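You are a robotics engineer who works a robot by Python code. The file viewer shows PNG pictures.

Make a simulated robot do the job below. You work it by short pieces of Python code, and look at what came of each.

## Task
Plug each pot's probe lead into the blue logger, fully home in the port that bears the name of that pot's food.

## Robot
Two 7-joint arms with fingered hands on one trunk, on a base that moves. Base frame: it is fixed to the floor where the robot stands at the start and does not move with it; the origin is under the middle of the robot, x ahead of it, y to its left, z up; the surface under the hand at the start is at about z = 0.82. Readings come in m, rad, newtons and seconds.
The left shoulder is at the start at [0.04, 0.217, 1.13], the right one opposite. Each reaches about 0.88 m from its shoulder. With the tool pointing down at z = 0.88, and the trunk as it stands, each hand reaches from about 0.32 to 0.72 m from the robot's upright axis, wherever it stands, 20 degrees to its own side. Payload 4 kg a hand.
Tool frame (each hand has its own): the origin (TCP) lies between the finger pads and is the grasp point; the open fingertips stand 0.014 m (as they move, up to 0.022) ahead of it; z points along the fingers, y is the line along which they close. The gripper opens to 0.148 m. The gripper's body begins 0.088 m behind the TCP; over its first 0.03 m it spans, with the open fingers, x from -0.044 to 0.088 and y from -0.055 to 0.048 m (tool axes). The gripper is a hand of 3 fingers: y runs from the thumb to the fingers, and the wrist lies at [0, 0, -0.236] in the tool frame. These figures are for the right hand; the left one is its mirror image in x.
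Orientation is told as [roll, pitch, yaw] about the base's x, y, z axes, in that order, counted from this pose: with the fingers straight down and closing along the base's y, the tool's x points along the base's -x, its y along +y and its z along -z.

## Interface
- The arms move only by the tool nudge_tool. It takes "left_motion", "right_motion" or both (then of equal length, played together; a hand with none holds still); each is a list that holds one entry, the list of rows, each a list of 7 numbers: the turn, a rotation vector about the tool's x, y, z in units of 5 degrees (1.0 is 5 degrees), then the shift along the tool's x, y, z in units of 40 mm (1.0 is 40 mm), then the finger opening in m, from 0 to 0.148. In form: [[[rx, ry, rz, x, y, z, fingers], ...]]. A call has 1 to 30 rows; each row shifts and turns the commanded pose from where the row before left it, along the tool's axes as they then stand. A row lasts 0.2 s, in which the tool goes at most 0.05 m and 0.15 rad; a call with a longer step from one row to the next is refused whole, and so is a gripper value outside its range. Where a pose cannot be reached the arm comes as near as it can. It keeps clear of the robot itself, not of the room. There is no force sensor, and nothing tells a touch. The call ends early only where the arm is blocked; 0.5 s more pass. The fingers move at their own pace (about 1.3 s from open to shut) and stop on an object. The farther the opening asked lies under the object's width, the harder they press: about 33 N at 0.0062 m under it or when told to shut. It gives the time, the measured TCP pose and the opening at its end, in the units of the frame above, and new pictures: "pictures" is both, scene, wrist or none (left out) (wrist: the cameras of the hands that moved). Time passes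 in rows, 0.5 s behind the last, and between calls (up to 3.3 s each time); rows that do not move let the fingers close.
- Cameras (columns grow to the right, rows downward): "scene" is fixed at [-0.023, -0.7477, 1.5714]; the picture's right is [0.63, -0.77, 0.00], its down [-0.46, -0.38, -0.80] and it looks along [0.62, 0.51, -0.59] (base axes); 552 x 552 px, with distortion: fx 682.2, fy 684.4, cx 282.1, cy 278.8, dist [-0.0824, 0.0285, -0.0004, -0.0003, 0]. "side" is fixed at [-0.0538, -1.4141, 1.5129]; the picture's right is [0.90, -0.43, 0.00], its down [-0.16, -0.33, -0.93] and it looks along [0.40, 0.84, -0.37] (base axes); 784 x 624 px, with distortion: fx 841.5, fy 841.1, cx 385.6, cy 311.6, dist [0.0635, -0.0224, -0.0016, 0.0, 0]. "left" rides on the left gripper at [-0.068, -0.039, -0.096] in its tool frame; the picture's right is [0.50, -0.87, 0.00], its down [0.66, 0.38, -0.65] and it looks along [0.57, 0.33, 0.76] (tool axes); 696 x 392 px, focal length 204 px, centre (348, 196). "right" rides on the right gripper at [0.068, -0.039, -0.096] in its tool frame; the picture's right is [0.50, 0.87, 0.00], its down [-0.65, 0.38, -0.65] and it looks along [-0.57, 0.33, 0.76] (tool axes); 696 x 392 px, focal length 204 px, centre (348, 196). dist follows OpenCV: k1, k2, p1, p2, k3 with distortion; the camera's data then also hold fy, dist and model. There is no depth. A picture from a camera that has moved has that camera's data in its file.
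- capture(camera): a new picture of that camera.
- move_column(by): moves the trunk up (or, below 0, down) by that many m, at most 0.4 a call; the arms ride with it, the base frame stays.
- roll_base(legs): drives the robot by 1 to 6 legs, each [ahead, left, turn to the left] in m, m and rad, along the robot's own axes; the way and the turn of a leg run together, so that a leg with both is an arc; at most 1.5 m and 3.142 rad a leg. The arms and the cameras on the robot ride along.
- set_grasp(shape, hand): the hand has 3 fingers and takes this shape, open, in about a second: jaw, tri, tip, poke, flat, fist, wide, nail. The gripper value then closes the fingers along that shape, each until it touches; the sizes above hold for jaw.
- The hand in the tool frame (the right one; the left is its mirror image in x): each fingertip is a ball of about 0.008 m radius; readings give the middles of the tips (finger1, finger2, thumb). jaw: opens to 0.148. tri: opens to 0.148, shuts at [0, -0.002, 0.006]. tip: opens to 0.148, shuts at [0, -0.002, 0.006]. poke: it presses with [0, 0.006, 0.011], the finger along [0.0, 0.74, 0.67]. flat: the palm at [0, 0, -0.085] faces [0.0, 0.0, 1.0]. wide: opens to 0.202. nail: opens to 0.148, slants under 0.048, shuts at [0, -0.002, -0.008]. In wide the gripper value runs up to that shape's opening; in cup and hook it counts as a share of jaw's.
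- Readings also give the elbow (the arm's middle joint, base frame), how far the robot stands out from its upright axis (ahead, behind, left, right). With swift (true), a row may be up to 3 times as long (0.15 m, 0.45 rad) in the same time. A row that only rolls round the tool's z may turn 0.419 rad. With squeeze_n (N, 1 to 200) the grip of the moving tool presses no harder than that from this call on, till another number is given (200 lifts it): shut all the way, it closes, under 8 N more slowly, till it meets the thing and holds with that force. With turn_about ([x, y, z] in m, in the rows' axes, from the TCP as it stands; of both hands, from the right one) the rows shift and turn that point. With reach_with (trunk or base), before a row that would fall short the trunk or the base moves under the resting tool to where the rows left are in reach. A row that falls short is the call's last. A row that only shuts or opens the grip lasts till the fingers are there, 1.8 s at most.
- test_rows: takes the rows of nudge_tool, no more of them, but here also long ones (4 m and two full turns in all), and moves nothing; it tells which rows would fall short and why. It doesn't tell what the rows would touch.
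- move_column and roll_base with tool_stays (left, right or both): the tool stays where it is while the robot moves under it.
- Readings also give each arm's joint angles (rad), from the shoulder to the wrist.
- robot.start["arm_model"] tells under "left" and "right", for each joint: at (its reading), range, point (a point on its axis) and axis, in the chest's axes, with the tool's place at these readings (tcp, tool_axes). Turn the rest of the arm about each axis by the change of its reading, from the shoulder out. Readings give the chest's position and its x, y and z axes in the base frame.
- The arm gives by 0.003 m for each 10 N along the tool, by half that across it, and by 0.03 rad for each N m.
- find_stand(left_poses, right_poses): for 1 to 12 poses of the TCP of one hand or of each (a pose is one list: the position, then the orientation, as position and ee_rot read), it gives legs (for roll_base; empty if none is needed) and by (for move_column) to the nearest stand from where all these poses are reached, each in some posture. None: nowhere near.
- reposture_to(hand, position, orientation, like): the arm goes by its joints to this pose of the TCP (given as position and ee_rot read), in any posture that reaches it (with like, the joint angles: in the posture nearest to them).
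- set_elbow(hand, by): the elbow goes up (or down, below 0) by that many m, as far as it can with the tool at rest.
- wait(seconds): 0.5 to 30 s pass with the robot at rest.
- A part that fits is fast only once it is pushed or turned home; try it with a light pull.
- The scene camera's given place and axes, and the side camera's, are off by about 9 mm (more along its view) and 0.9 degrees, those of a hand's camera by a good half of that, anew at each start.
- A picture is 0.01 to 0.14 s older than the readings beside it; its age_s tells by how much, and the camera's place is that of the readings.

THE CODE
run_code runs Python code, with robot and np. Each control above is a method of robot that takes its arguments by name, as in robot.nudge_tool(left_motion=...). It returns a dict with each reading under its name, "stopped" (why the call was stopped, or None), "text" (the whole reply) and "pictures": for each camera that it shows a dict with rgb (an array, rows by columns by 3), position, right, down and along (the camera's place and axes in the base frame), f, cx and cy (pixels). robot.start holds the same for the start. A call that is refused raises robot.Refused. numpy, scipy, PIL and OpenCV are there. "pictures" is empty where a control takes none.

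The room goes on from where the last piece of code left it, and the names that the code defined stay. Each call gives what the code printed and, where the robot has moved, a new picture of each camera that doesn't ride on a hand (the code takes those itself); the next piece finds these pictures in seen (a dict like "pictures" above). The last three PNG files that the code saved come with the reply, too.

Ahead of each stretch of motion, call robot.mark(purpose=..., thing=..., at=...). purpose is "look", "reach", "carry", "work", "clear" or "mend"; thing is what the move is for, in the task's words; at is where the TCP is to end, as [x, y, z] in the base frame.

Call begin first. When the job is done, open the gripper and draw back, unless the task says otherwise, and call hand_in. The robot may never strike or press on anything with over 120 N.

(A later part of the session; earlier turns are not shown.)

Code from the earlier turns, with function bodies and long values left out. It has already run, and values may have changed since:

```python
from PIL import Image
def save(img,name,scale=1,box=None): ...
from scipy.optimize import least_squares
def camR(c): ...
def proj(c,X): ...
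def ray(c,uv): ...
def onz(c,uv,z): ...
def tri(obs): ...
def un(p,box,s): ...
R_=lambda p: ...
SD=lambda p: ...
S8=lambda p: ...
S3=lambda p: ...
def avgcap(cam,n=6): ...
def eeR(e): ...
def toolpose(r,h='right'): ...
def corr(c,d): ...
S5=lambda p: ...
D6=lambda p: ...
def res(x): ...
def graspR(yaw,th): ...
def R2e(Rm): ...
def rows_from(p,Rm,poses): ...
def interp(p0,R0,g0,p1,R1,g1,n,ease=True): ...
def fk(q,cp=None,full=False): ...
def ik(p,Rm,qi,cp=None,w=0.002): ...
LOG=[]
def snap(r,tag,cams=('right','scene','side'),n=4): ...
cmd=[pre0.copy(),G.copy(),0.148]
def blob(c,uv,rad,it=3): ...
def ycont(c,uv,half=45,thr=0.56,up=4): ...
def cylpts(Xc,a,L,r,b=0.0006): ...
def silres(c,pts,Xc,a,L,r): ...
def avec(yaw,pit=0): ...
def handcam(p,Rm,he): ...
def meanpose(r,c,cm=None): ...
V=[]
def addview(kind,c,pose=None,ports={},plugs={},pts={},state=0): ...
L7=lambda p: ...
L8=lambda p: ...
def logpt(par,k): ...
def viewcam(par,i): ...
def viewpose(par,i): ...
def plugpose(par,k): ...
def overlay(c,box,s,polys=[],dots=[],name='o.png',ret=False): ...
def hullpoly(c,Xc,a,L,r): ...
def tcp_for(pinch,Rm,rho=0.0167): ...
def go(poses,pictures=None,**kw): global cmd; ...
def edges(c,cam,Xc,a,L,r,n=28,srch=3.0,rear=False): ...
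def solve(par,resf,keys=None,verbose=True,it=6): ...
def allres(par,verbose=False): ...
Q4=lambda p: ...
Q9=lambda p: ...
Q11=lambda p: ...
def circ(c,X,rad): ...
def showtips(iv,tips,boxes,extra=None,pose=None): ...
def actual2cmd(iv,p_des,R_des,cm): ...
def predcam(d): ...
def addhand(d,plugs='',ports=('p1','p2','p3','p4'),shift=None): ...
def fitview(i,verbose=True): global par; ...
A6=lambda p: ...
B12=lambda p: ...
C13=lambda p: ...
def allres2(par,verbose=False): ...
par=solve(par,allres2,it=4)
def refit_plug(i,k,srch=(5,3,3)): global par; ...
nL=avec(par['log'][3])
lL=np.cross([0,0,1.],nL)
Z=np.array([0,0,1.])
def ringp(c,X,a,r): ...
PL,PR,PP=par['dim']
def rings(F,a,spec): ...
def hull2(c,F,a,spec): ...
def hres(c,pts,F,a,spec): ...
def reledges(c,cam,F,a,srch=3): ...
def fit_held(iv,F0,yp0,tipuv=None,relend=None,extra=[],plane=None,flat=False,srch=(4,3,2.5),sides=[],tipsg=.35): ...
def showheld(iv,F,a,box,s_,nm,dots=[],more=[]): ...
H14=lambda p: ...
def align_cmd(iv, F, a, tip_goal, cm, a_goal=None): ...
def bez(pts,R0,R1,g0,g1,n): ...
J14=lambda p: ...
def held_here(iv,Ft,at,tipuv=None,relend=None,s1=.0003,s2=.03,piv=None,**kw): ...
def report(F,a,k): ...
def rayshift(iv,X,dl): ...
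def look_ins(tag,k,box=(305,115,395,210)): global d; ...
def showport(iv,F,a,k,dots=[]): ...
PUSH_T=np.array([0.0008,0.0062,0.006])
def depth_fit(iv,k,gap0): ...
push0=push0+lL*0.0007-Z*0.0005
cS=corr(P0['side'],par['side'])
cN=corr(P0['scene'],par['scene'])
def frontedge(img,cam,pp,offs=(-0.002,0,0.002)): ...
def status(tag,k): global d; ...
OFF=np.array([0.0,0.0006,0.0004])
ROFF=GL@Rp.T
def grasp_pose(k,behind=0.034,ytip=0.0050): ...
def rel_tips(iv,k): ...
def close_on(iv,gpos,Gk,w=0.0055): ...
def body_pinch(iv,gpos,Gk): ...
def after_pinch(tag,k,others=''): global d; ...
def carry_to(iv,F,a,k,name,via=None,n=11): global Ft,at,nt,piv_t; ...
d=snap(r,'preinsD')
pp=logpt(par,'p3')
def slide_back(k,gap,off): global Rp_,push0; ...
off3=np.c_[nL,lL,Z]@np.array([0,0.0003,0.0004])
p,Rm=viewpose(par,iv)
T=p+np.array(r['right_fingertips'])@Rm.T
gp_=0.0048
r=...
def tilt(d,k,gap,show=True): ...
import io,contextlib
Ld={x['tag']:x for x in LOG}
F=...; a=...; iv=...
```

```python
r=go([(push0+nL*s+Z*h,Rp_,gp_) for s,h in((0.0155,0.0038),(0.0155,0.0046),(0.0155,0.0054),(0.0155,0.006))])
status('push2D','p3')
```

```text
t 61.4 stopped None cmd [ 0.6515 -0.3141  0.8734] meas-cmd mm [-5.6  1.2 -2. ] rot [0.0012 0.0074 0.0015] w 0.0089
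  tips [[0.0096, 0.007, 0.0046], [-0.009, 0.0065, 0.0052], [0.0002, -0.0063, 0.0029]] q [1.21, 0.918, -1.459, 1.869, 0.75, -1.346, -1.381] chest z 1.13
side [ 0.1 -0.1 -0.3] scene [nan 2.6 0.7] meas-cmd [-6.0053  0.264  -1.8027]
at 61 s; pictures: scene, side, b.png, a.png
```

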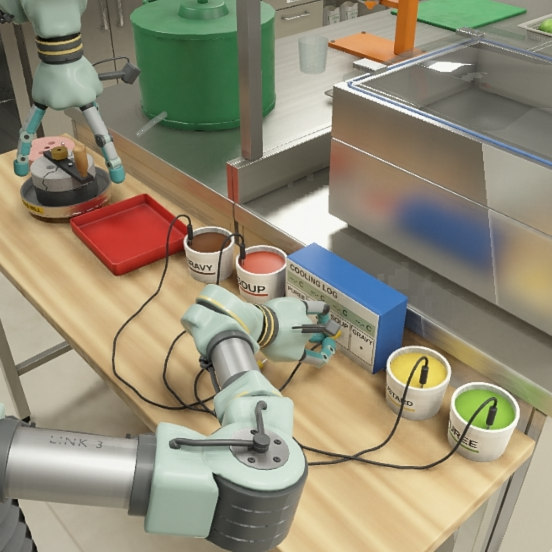

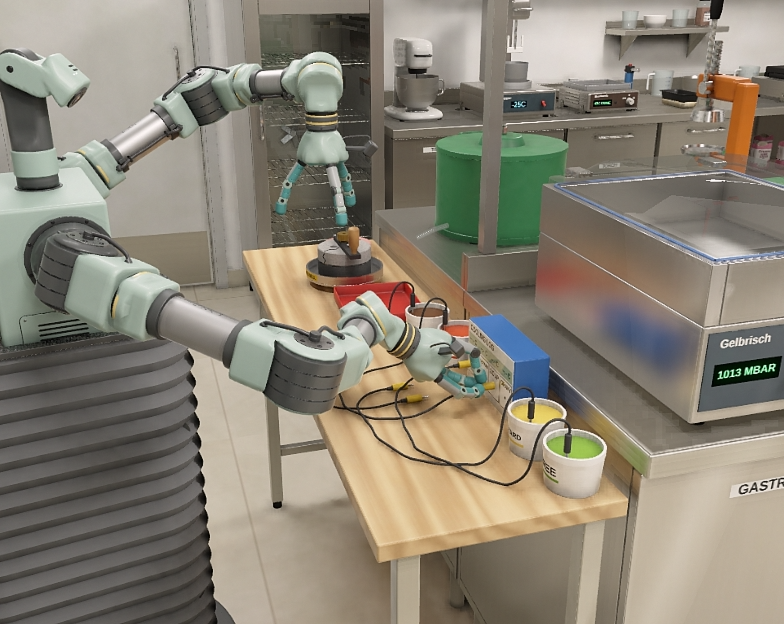

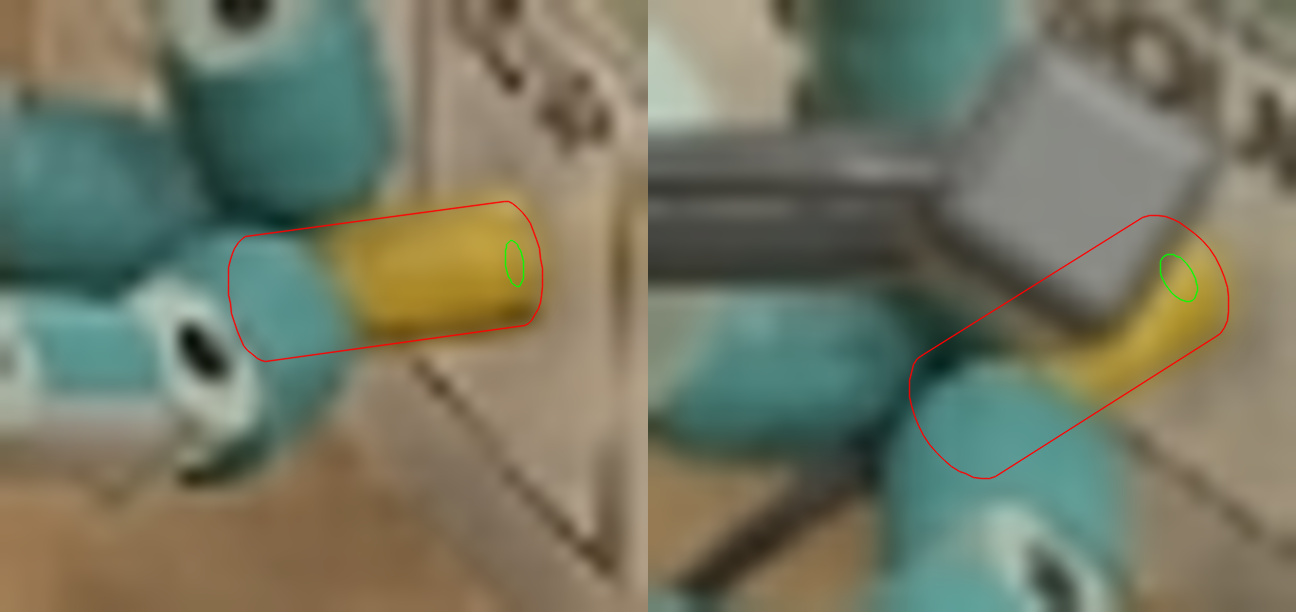

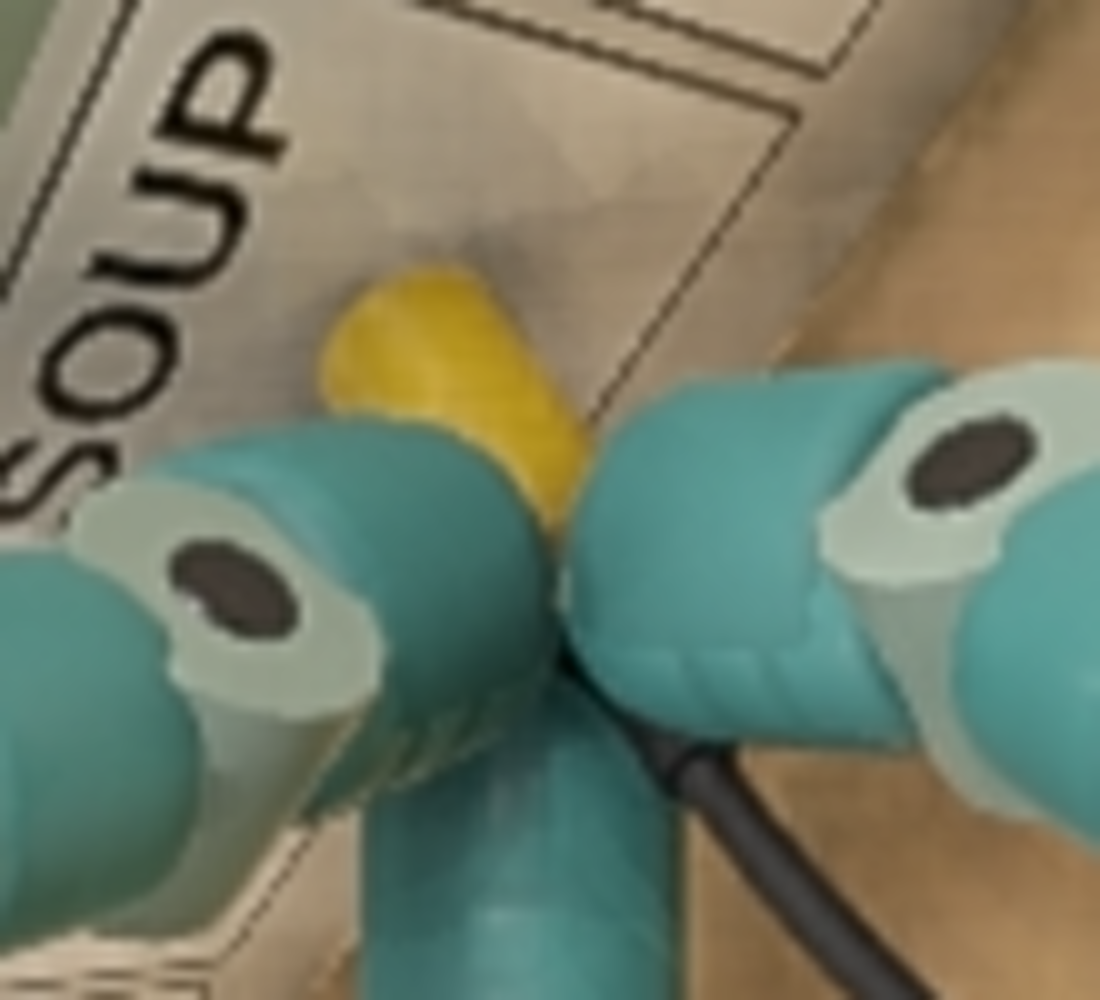

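```python
r=go([(push0+nL*s+Z*h,Rp_,gp_) for s,h in((0.013,0.004),(0.010,0.002),(0.0075,0.0008),(0.0052,0.0005))])
status('pullD','p3')
save(d['side'],'c.png',6,(310,340,520,470)); save(d['right'],'a.png',2)
```

```text
t 62.7 stopped None cmd [ 0.6414 -0.3125  0.8679] meas-cmd mm [-0.4  0.9  0.1] rot [-0.0015 -0.0033 -0.0015] w 0.0063
  tips [[0.0094, 0.0031, 0.0046], [-0.0077, 0.0023, 0.0041], [0.0004, -0.0085, 0.0045]] q [1.194, 0.929, -1.457, 1.897, 0.724, -1.361, -1.353] chest z 1.129
side [-0.3 -0.4 -0.7] scene [5.  1.4 0.1] meas-cmd [-0.2931  0.7676  1.1166]
at 63 s; pictures: scene, side, b.png, c.png, a.png
```

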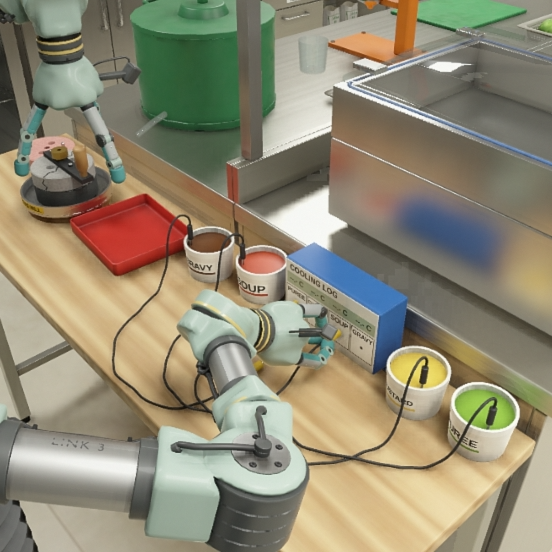

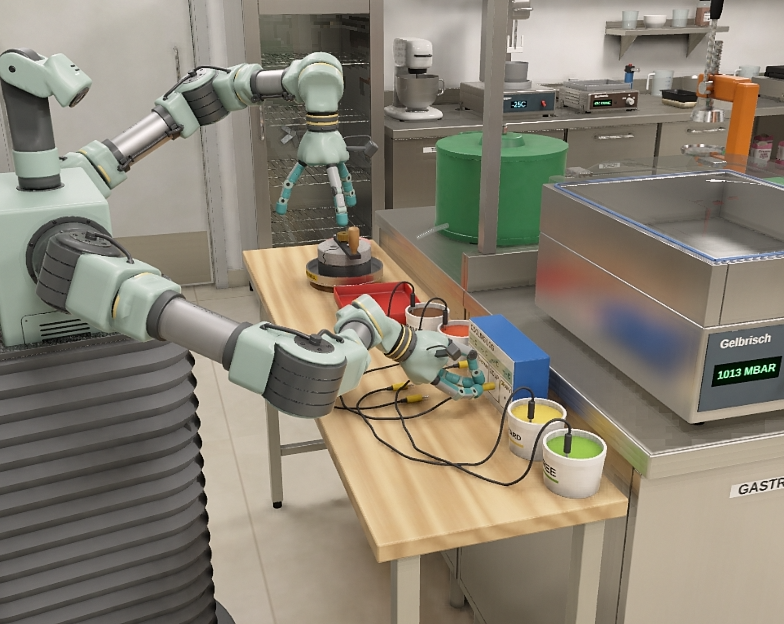

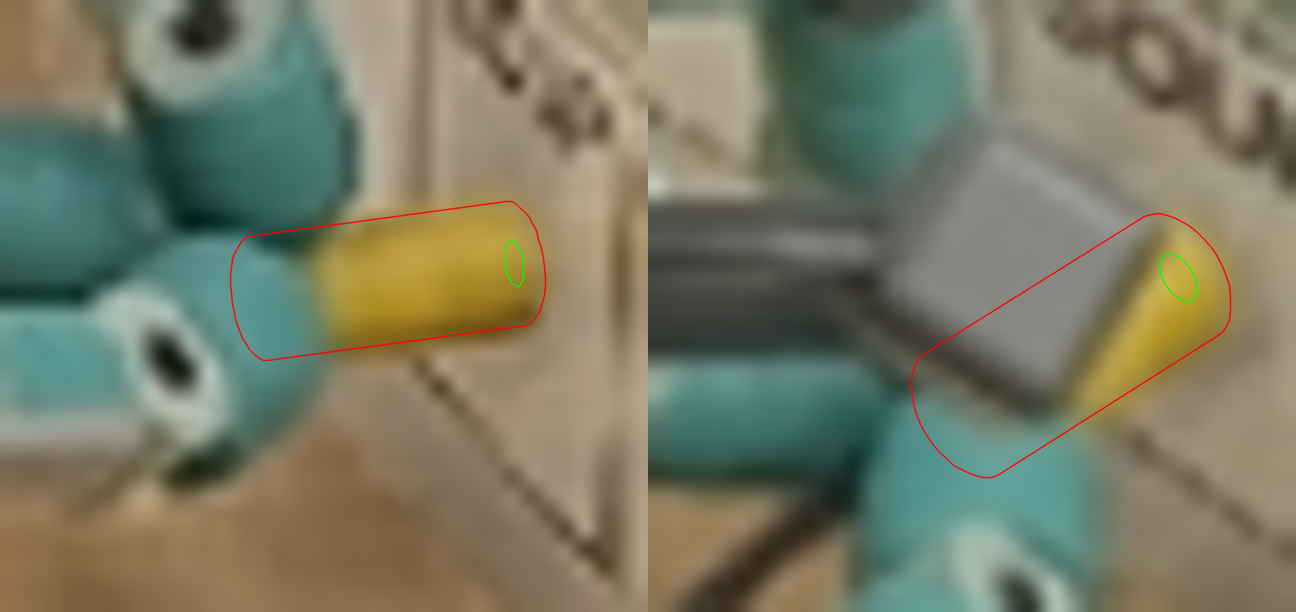

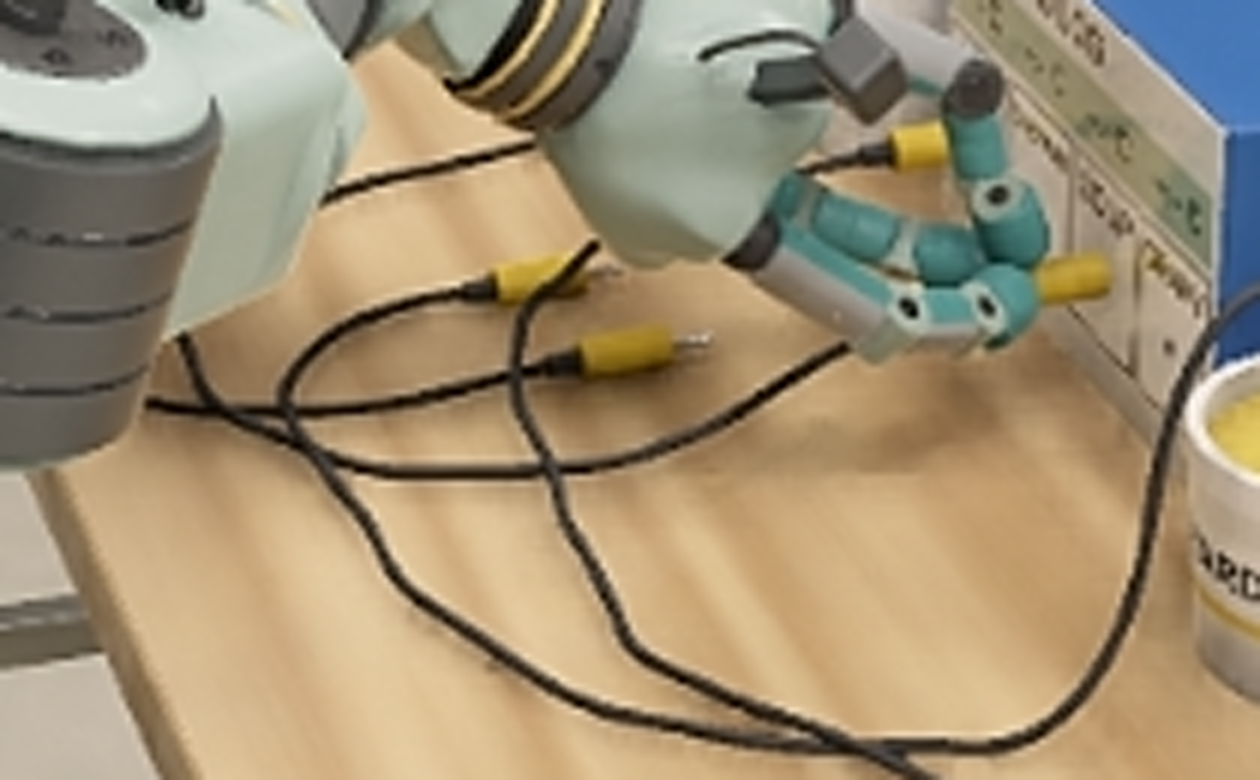

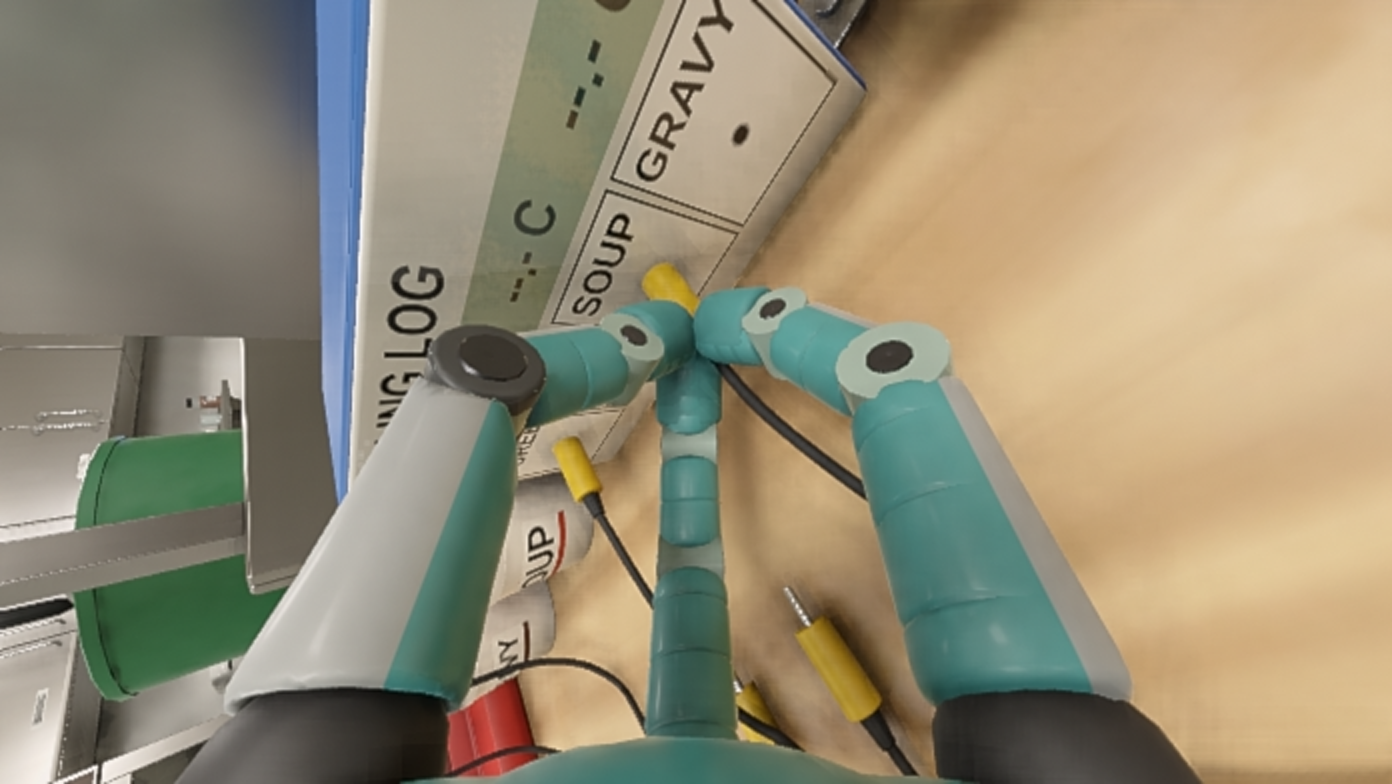

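```python
x=Ld['atD']; save(x['scene'],'a.png',10,(195,290,310,390)); save(x['side'],'b.png',10,(370,350,490,420)); save(x['right'],'c.png',8,(230,220,390,340))
```

```text
at 63 s; pictures: a.png, b.png, c.png
```

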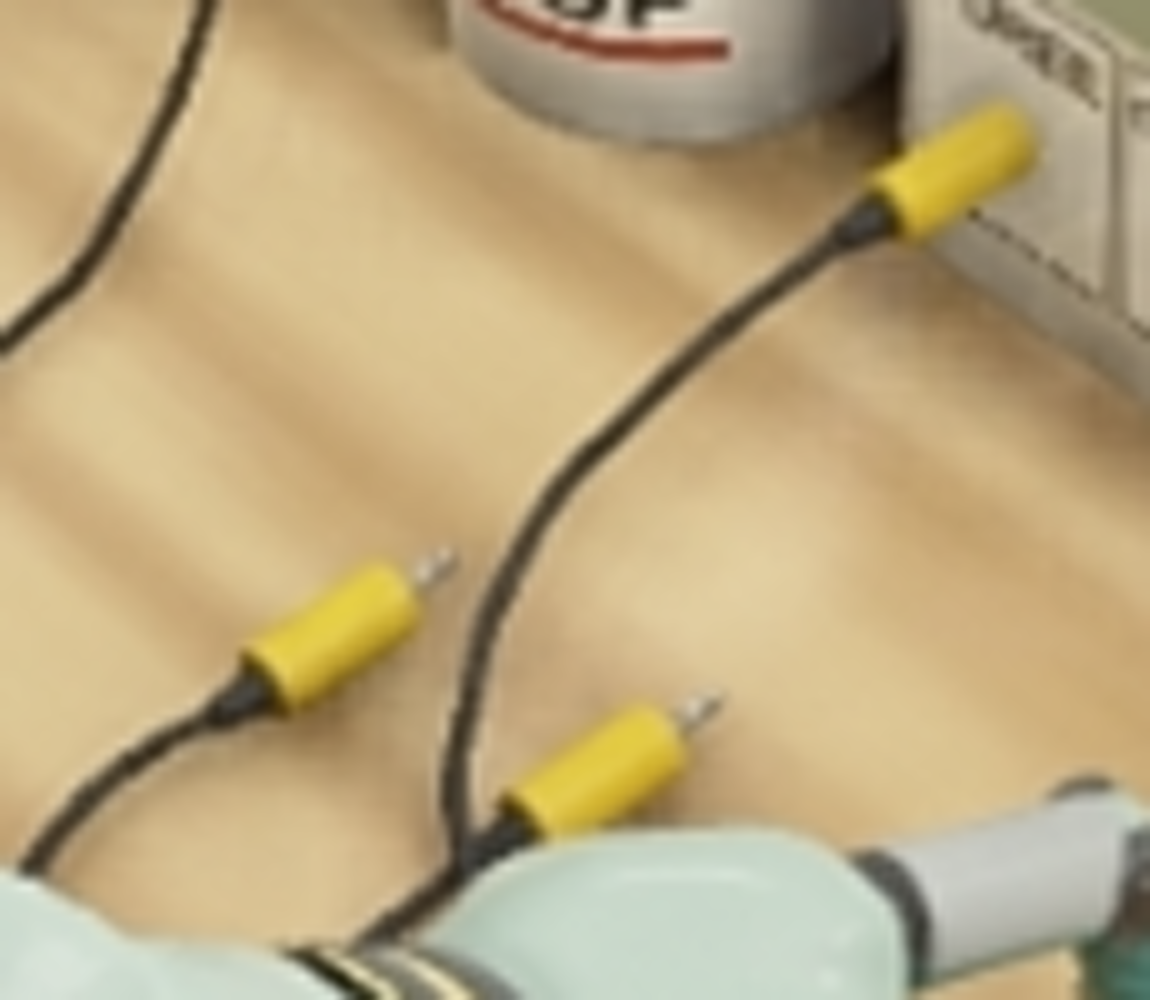

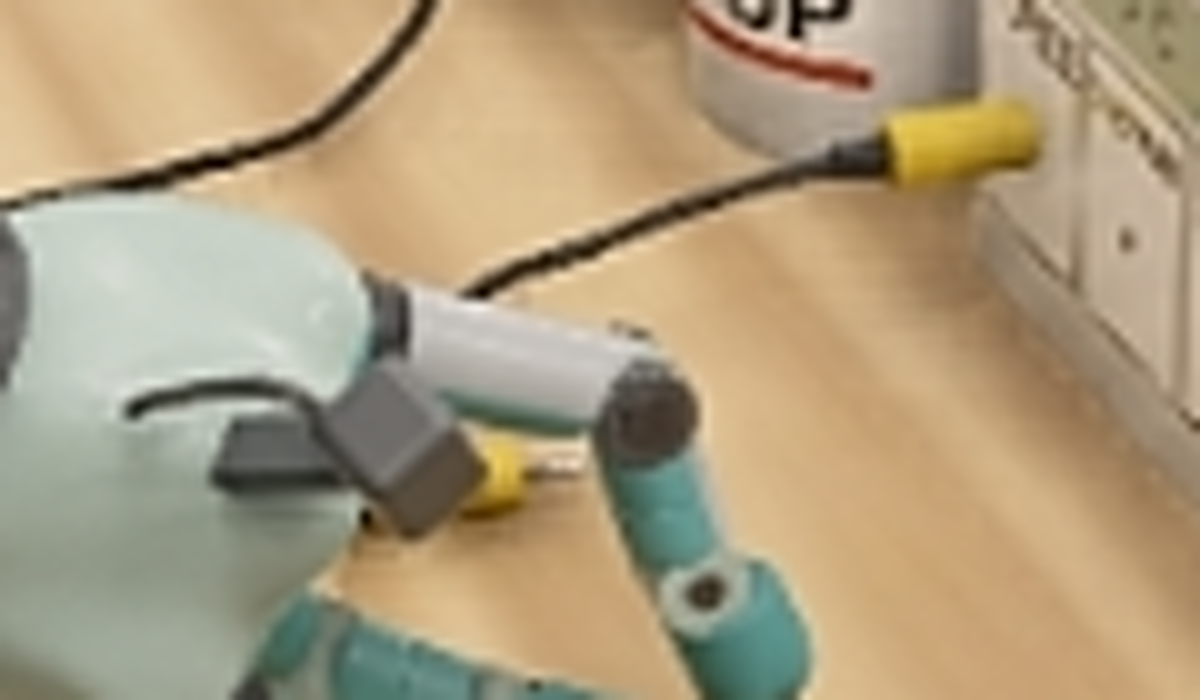

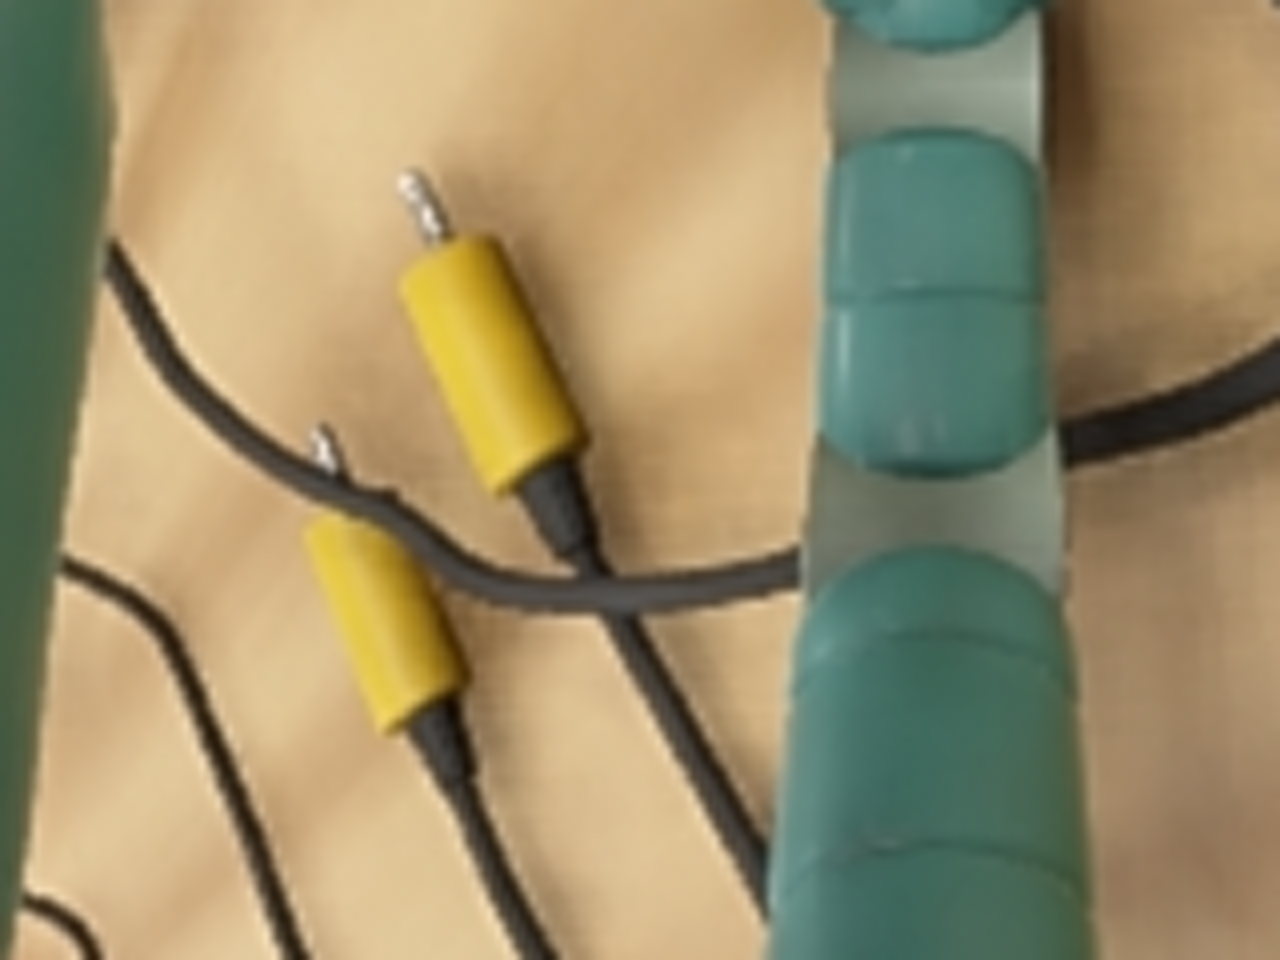

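```python
ivD=[i for i,v in enumerate(V) if v['c'] is Ld['atD']['right']][0]; cH=viewcam(par,ivD)
sc=[un(p,(195,290),10) for p in [(835,245),(770,290),(700,350),(630,420),(570,480),(525,545),(490,615),(468,690),(455,770),(455,810),(465,860)]]
hp=np.array([un(p,(230,220),8) for p in [(110,255),(175,370),(250,445),(330,492),(400,525),(470,575),(540,595),(610,595),(700,585),(800,570),(1060,443),(1170,415),(1280,368)]])
sdp=np.array([un(p,(370,350),10) for p in [(825,162),(720,197),(600,243),(500,278),(470,297)]]+[un(p,(310,340),6) for p in [(597,243),(560,280),(527,310),(517,360),(520,410),(548,465),(565,520),(600,580),(630,645)]])
def polyd(u,pl):
    A,B=pl[:-1],pl[1:]; t=np.clip(((u-A)*(B-A)).sum(1)/((B-A)**2).sum(1),0,1); return np.linalg.norm(A+(B-A)*t[:,None]-u,axis=1).min()
for u in sc:
    zs=np.arange(0.8225,0.87,0.0005); X=[onz(cN,u,z) for z in zs]
    e1=np.array([polyd(proj(cH,q),hp) for q in X]); e2=np.array([polyd(proj(cS,q),sdp) for q in X])
    print(X[e1.argmin()],round(e1.min(),1),X[e2.argmin()],round(e2.min(),1))
for k in 'AB':
    for kind,cc in(('side',cS),):
        e=edges(d[kind],cc,*plugpose(par,k),PL,PR); print(k,par[k],np.round(silres(cc,e,*plugpose(par,k),PL,PR),1))
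```

```text
[ 0.6667 -0.2093  0.8465] 34.9 [ 0.6553 -0.2186  0.8585] 0.1
[ 0.6484 -0.2107  0.8495] 24.6 [ 0.6433 -0.2149  0.855 ] 0.0
[ 0.6289 -0.2122  0.8505] 12.1 [ 0.628  -0.213   0.8515] 0.0
[ 0.6102 -0.2134  0.849 ] 0.0 [ 0.6102 -0.2134  0.849 ] 0.0
[ 0.5947 -0.2142  0.8475] 0.1 [ 0.5947 -0.2142  0.8475] 0.1
[ 0.5813 -0.2164  0.8445] 0.2 [ 0.5792 -0.2183  0.847 ] 0.0
[ 0.5694 -0.2194  0.84  ] 0.0 [ 0.5597 -0.2283  0.852 ] 0.0
[ 0.5582 -0.2246  0.8355] 0.1 [ 0.5483 -0.2338  0.848 ] 0.1
[ 0.5448 -0.2336  0.834 ] 0.1 [ 0.5345 -0.2433  0.8475] 0.1
[ 0.5394 -0.2383  0.8325] 0.0 [ 0.5285 -0.2486  0.847 ] 0.0
[ 0.5335 -0.2455  0.831 ] 0.1 [ 0.5245 -0.2539  0.843 ] 0.0
A [ 0.5597 -0.1933 -0.0973] [-2.4 -1.8 -0.9 -0.3 -0.3 -1.5  0.3  0.2  0.1  0.1  0.2  0.2  0.5 -1.7]
B [ 0.5612 -0.2459 -0.1408] [-0.9 -0.8 -0.7 -0.6 -0.6 -0.5 -0.5 -0.7 -0.8  0.1 -0.1 -0.  -0.1 -0.1 -0.1 -0.1 -0.1 -0.2 -0.2 -0.2]
at 63 s; pictures: none, as the robot has not moved
```

```python
gB,GB,aB=grasp_pose('B',behind=0.0205,ytip=0.0063)
RB=ROFF.T@GB; c0=cmd[0].copy(); R0=cmd[1].copy(); preB=gB+Z*0.022-OFF
robot.mark(purpose='clear',thing='soup probe lead plug',at=(c0-nL*0.014+Z*0.026).tolist())
ps=[(c0,R0,0.02),(c0-nL*0.002+Z*0.005,R0,0.028),(c0-nL*0.006+Z*0.015,R0,0.028),(c0-nL*0.014+Z*0.024,R0,0.028)]
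r=go(ps,squeeze_n=200)
c1=cmd[0].copy()
robot.mark(purpose='reach',thing='gravy probe lead plug',at=gB.tolist())
r=go(bez([c1,c1-nL*0.03+Z*0.008+lL*0.01,preB+Z*0.035,preB],R0,RB,0.028,0.028,9))
d=snap(r,'preB'); d['cmd']=(cmd[0].copy(),cmd[1].copy())
iv=addhand(d,'',ports=('p2','p4')); print(V[iv]['pts'])
for k in('p1','p3'): print(k,frontedge(d['side']['rgb'],cS,logpt(par,k)),frontedge(d['scene']['rgb'],cN,logpt(par,k)))
pts=refit_plug(iv,'B'); rel_tips(iv,'B')
Xc,a=plugpose(par,'B'); showheld(iv,Xc+a*PL/2,a,(250,100,450,280),6,'a.png',[pts]); save(d['right'],'b.png',2); save(d['side'],'c.png',8,(350,340,510,440))
```

```text
t 64.7 stopped None cmd [ 0.6276 -0.3102  0.8919] meas-cmd mm [-1.  -0.4  0.2] rot [-0.0001 -0.0005 -0.0015] w 0.0266
  tips [[0.0185, 0.0108, 0.0066], [-0.0189, 0.0116, 0.0061], [0.0004, -0.022, 0.007]] q [1.225, 0.958, -1.443, 1.983, 0.794, -1.442, -1.333] chest z 1.129
t 66.9 stopped None cmd [ 0.5536 -0.2446  0.8588] meas-cmd mm [-0.5  0.9 -0.1] rot [ 0.0011  0.0003 -0.0051] w 0.0266
  tips [[0.0185, 0.0108, 0.0066], [-0.0189, 0.0116, 0.0061], [0.0004, -0.022, 0.007]] q [1.124, 0.883, -1.506, 2.236, 0.766, -1.789, -1.018] chest z 1.1292
rms 0.18249115447115358 8
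v79 [-0.0001 -0.0003 -0.0004  0.      0.0002 -0.0002] +- [0.0009 0.0003 0.0004 0.002  0.0019 0.0019]
{'p2': array([268.932 ,  54.3796])}
p1 [-1.1 -1.  -1.1] [-0.9 -1.  -1.1]
p3 [-0.7 -0.9 -1.2] [-0.9 -0.9 -0.9]
B [ 0.5618 -0.2459 -0.1076] 17
tips rel front (along,left,up) mm [[-24.5598 -17.9269  19.4198]
 [-24.0312  19.4791  19.0227]
 [ -4.7667  -0.5337  46.0528]]
at 67 s; pictures: scene, side, a.png, b.png, c.png
```

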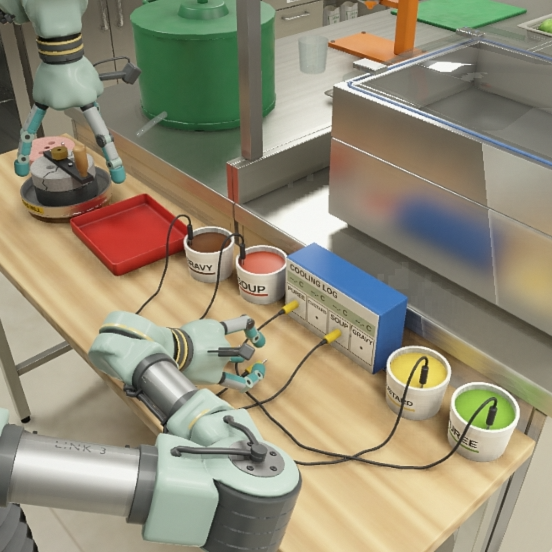

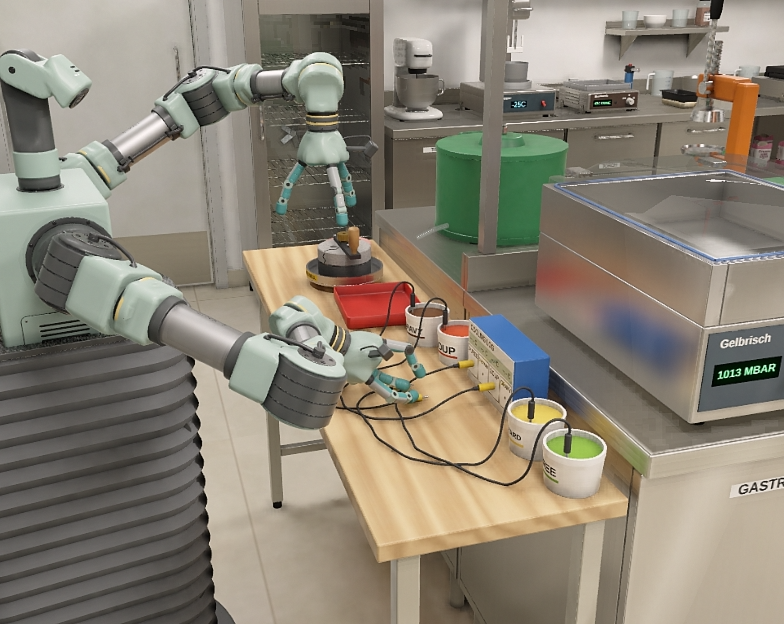

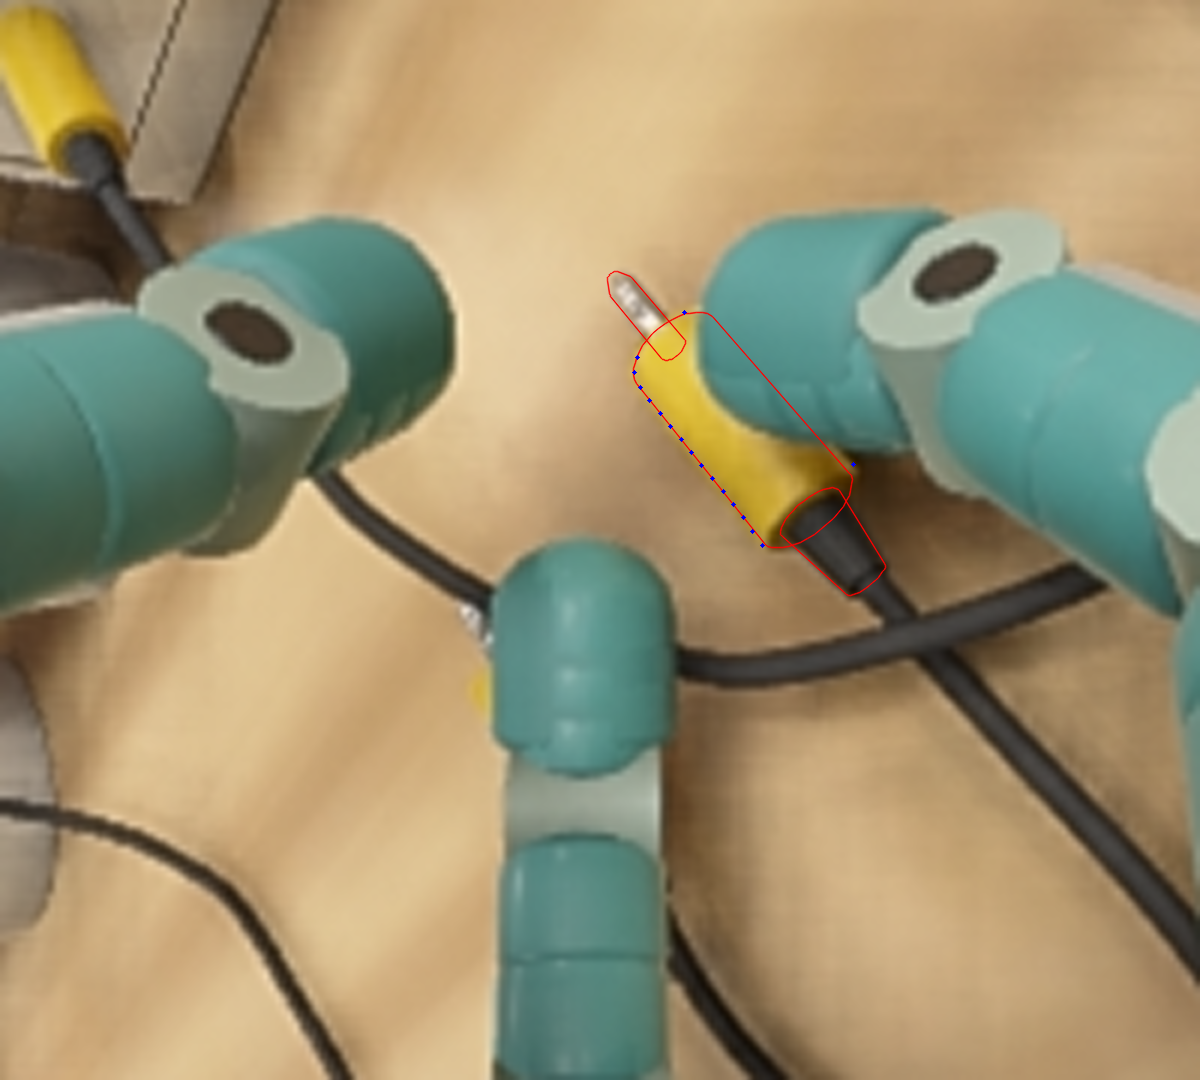

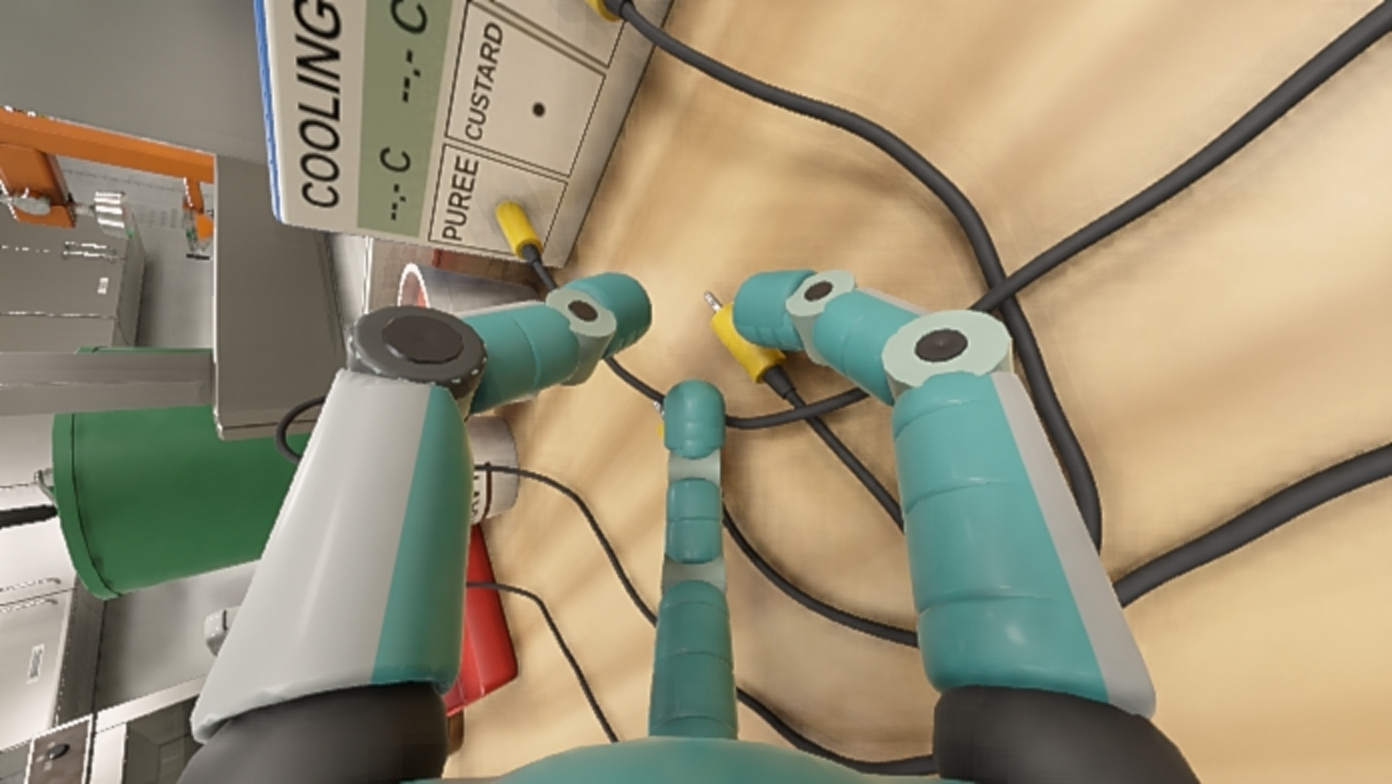

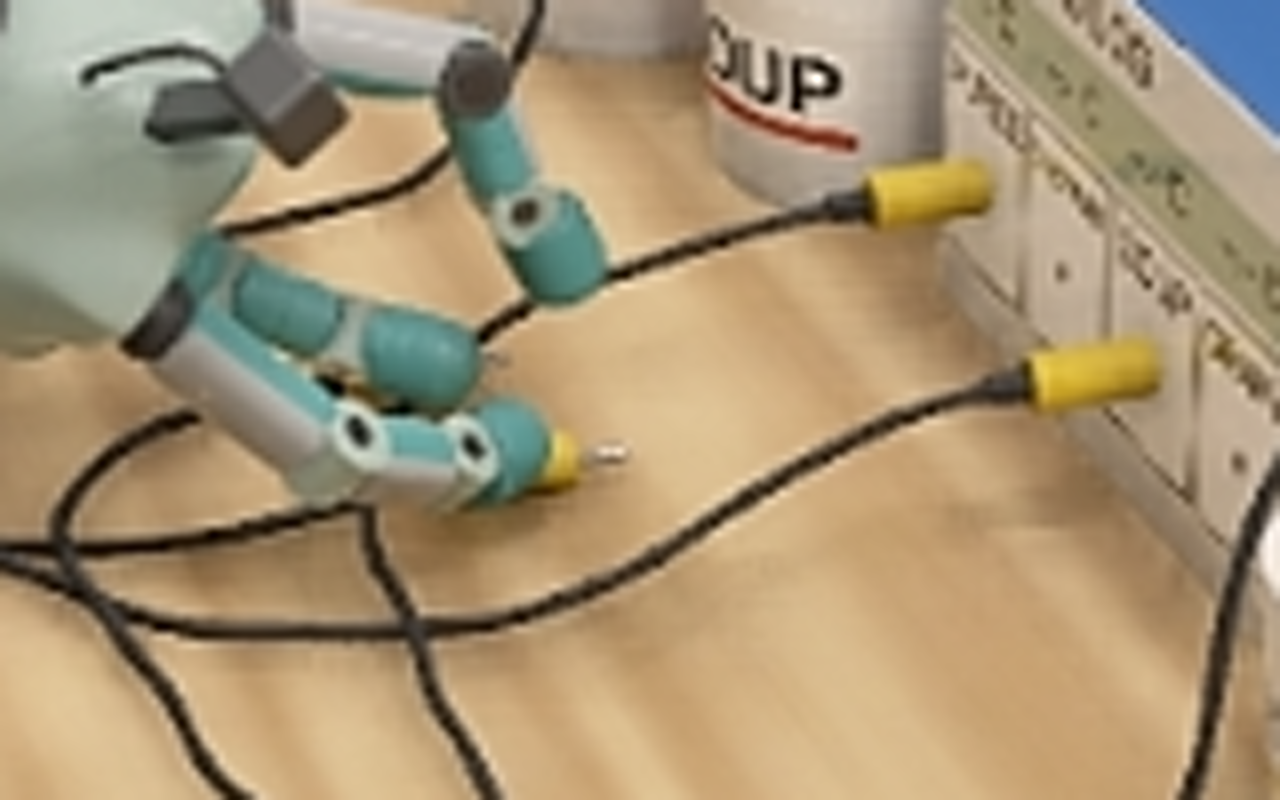

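```python
save(d['right'],'a.png',4,(230,60,470,260))
Image.fromarray(np.clip(d['scene']['rgb'],0,255).astype(np.uint8)).resize((1104,1104),Image.LANCZOS).save('b.png')
Image.fromarray(np.clip(d['side']['rgb'],0,255).astype(np.uint8)).resize((1176,936),Image.LANCZOS).save('c.png')
gB,GB,aB=grasp_pose('B',behind=0.0205,ytip=0.0063); print(gB,aB, par['B'],par['A'])
rel_tips(iv,'B')
for k in ['p1','p2','p3','p4']: print(k,logpt(par,k))
print(PUSH_T, off3, PL, PR)
```

```text
[ 0.5542 -0.2443  0.8372] [ 0.9942 -0.1074  0.    ] [ 0.5618 -0.2459 -0.1076] [ 0.5597 -0.1933 -0.0973]
tips rel front (along,left,up) mm [[-24.5598 -17.9269  19.4198]
 [-24.0312  19.4791  19.0227]
 [ -4.7667  -0.5337  46.0528]]
p1 [ 0.6946 -0.2242  0.8592]
p2 [ 0.6868 -0.2717  0.8592]
p3 [ 0.6791 -0.3191  0.8592]
p4 [ 0.6713 -0.3666  0.8592]
[0.0008 0.0062 0.006 ] [0.     0.0003 0.0004] 0.028 0.006
at 67 s; pictures: a.png, b.png, c.png
```

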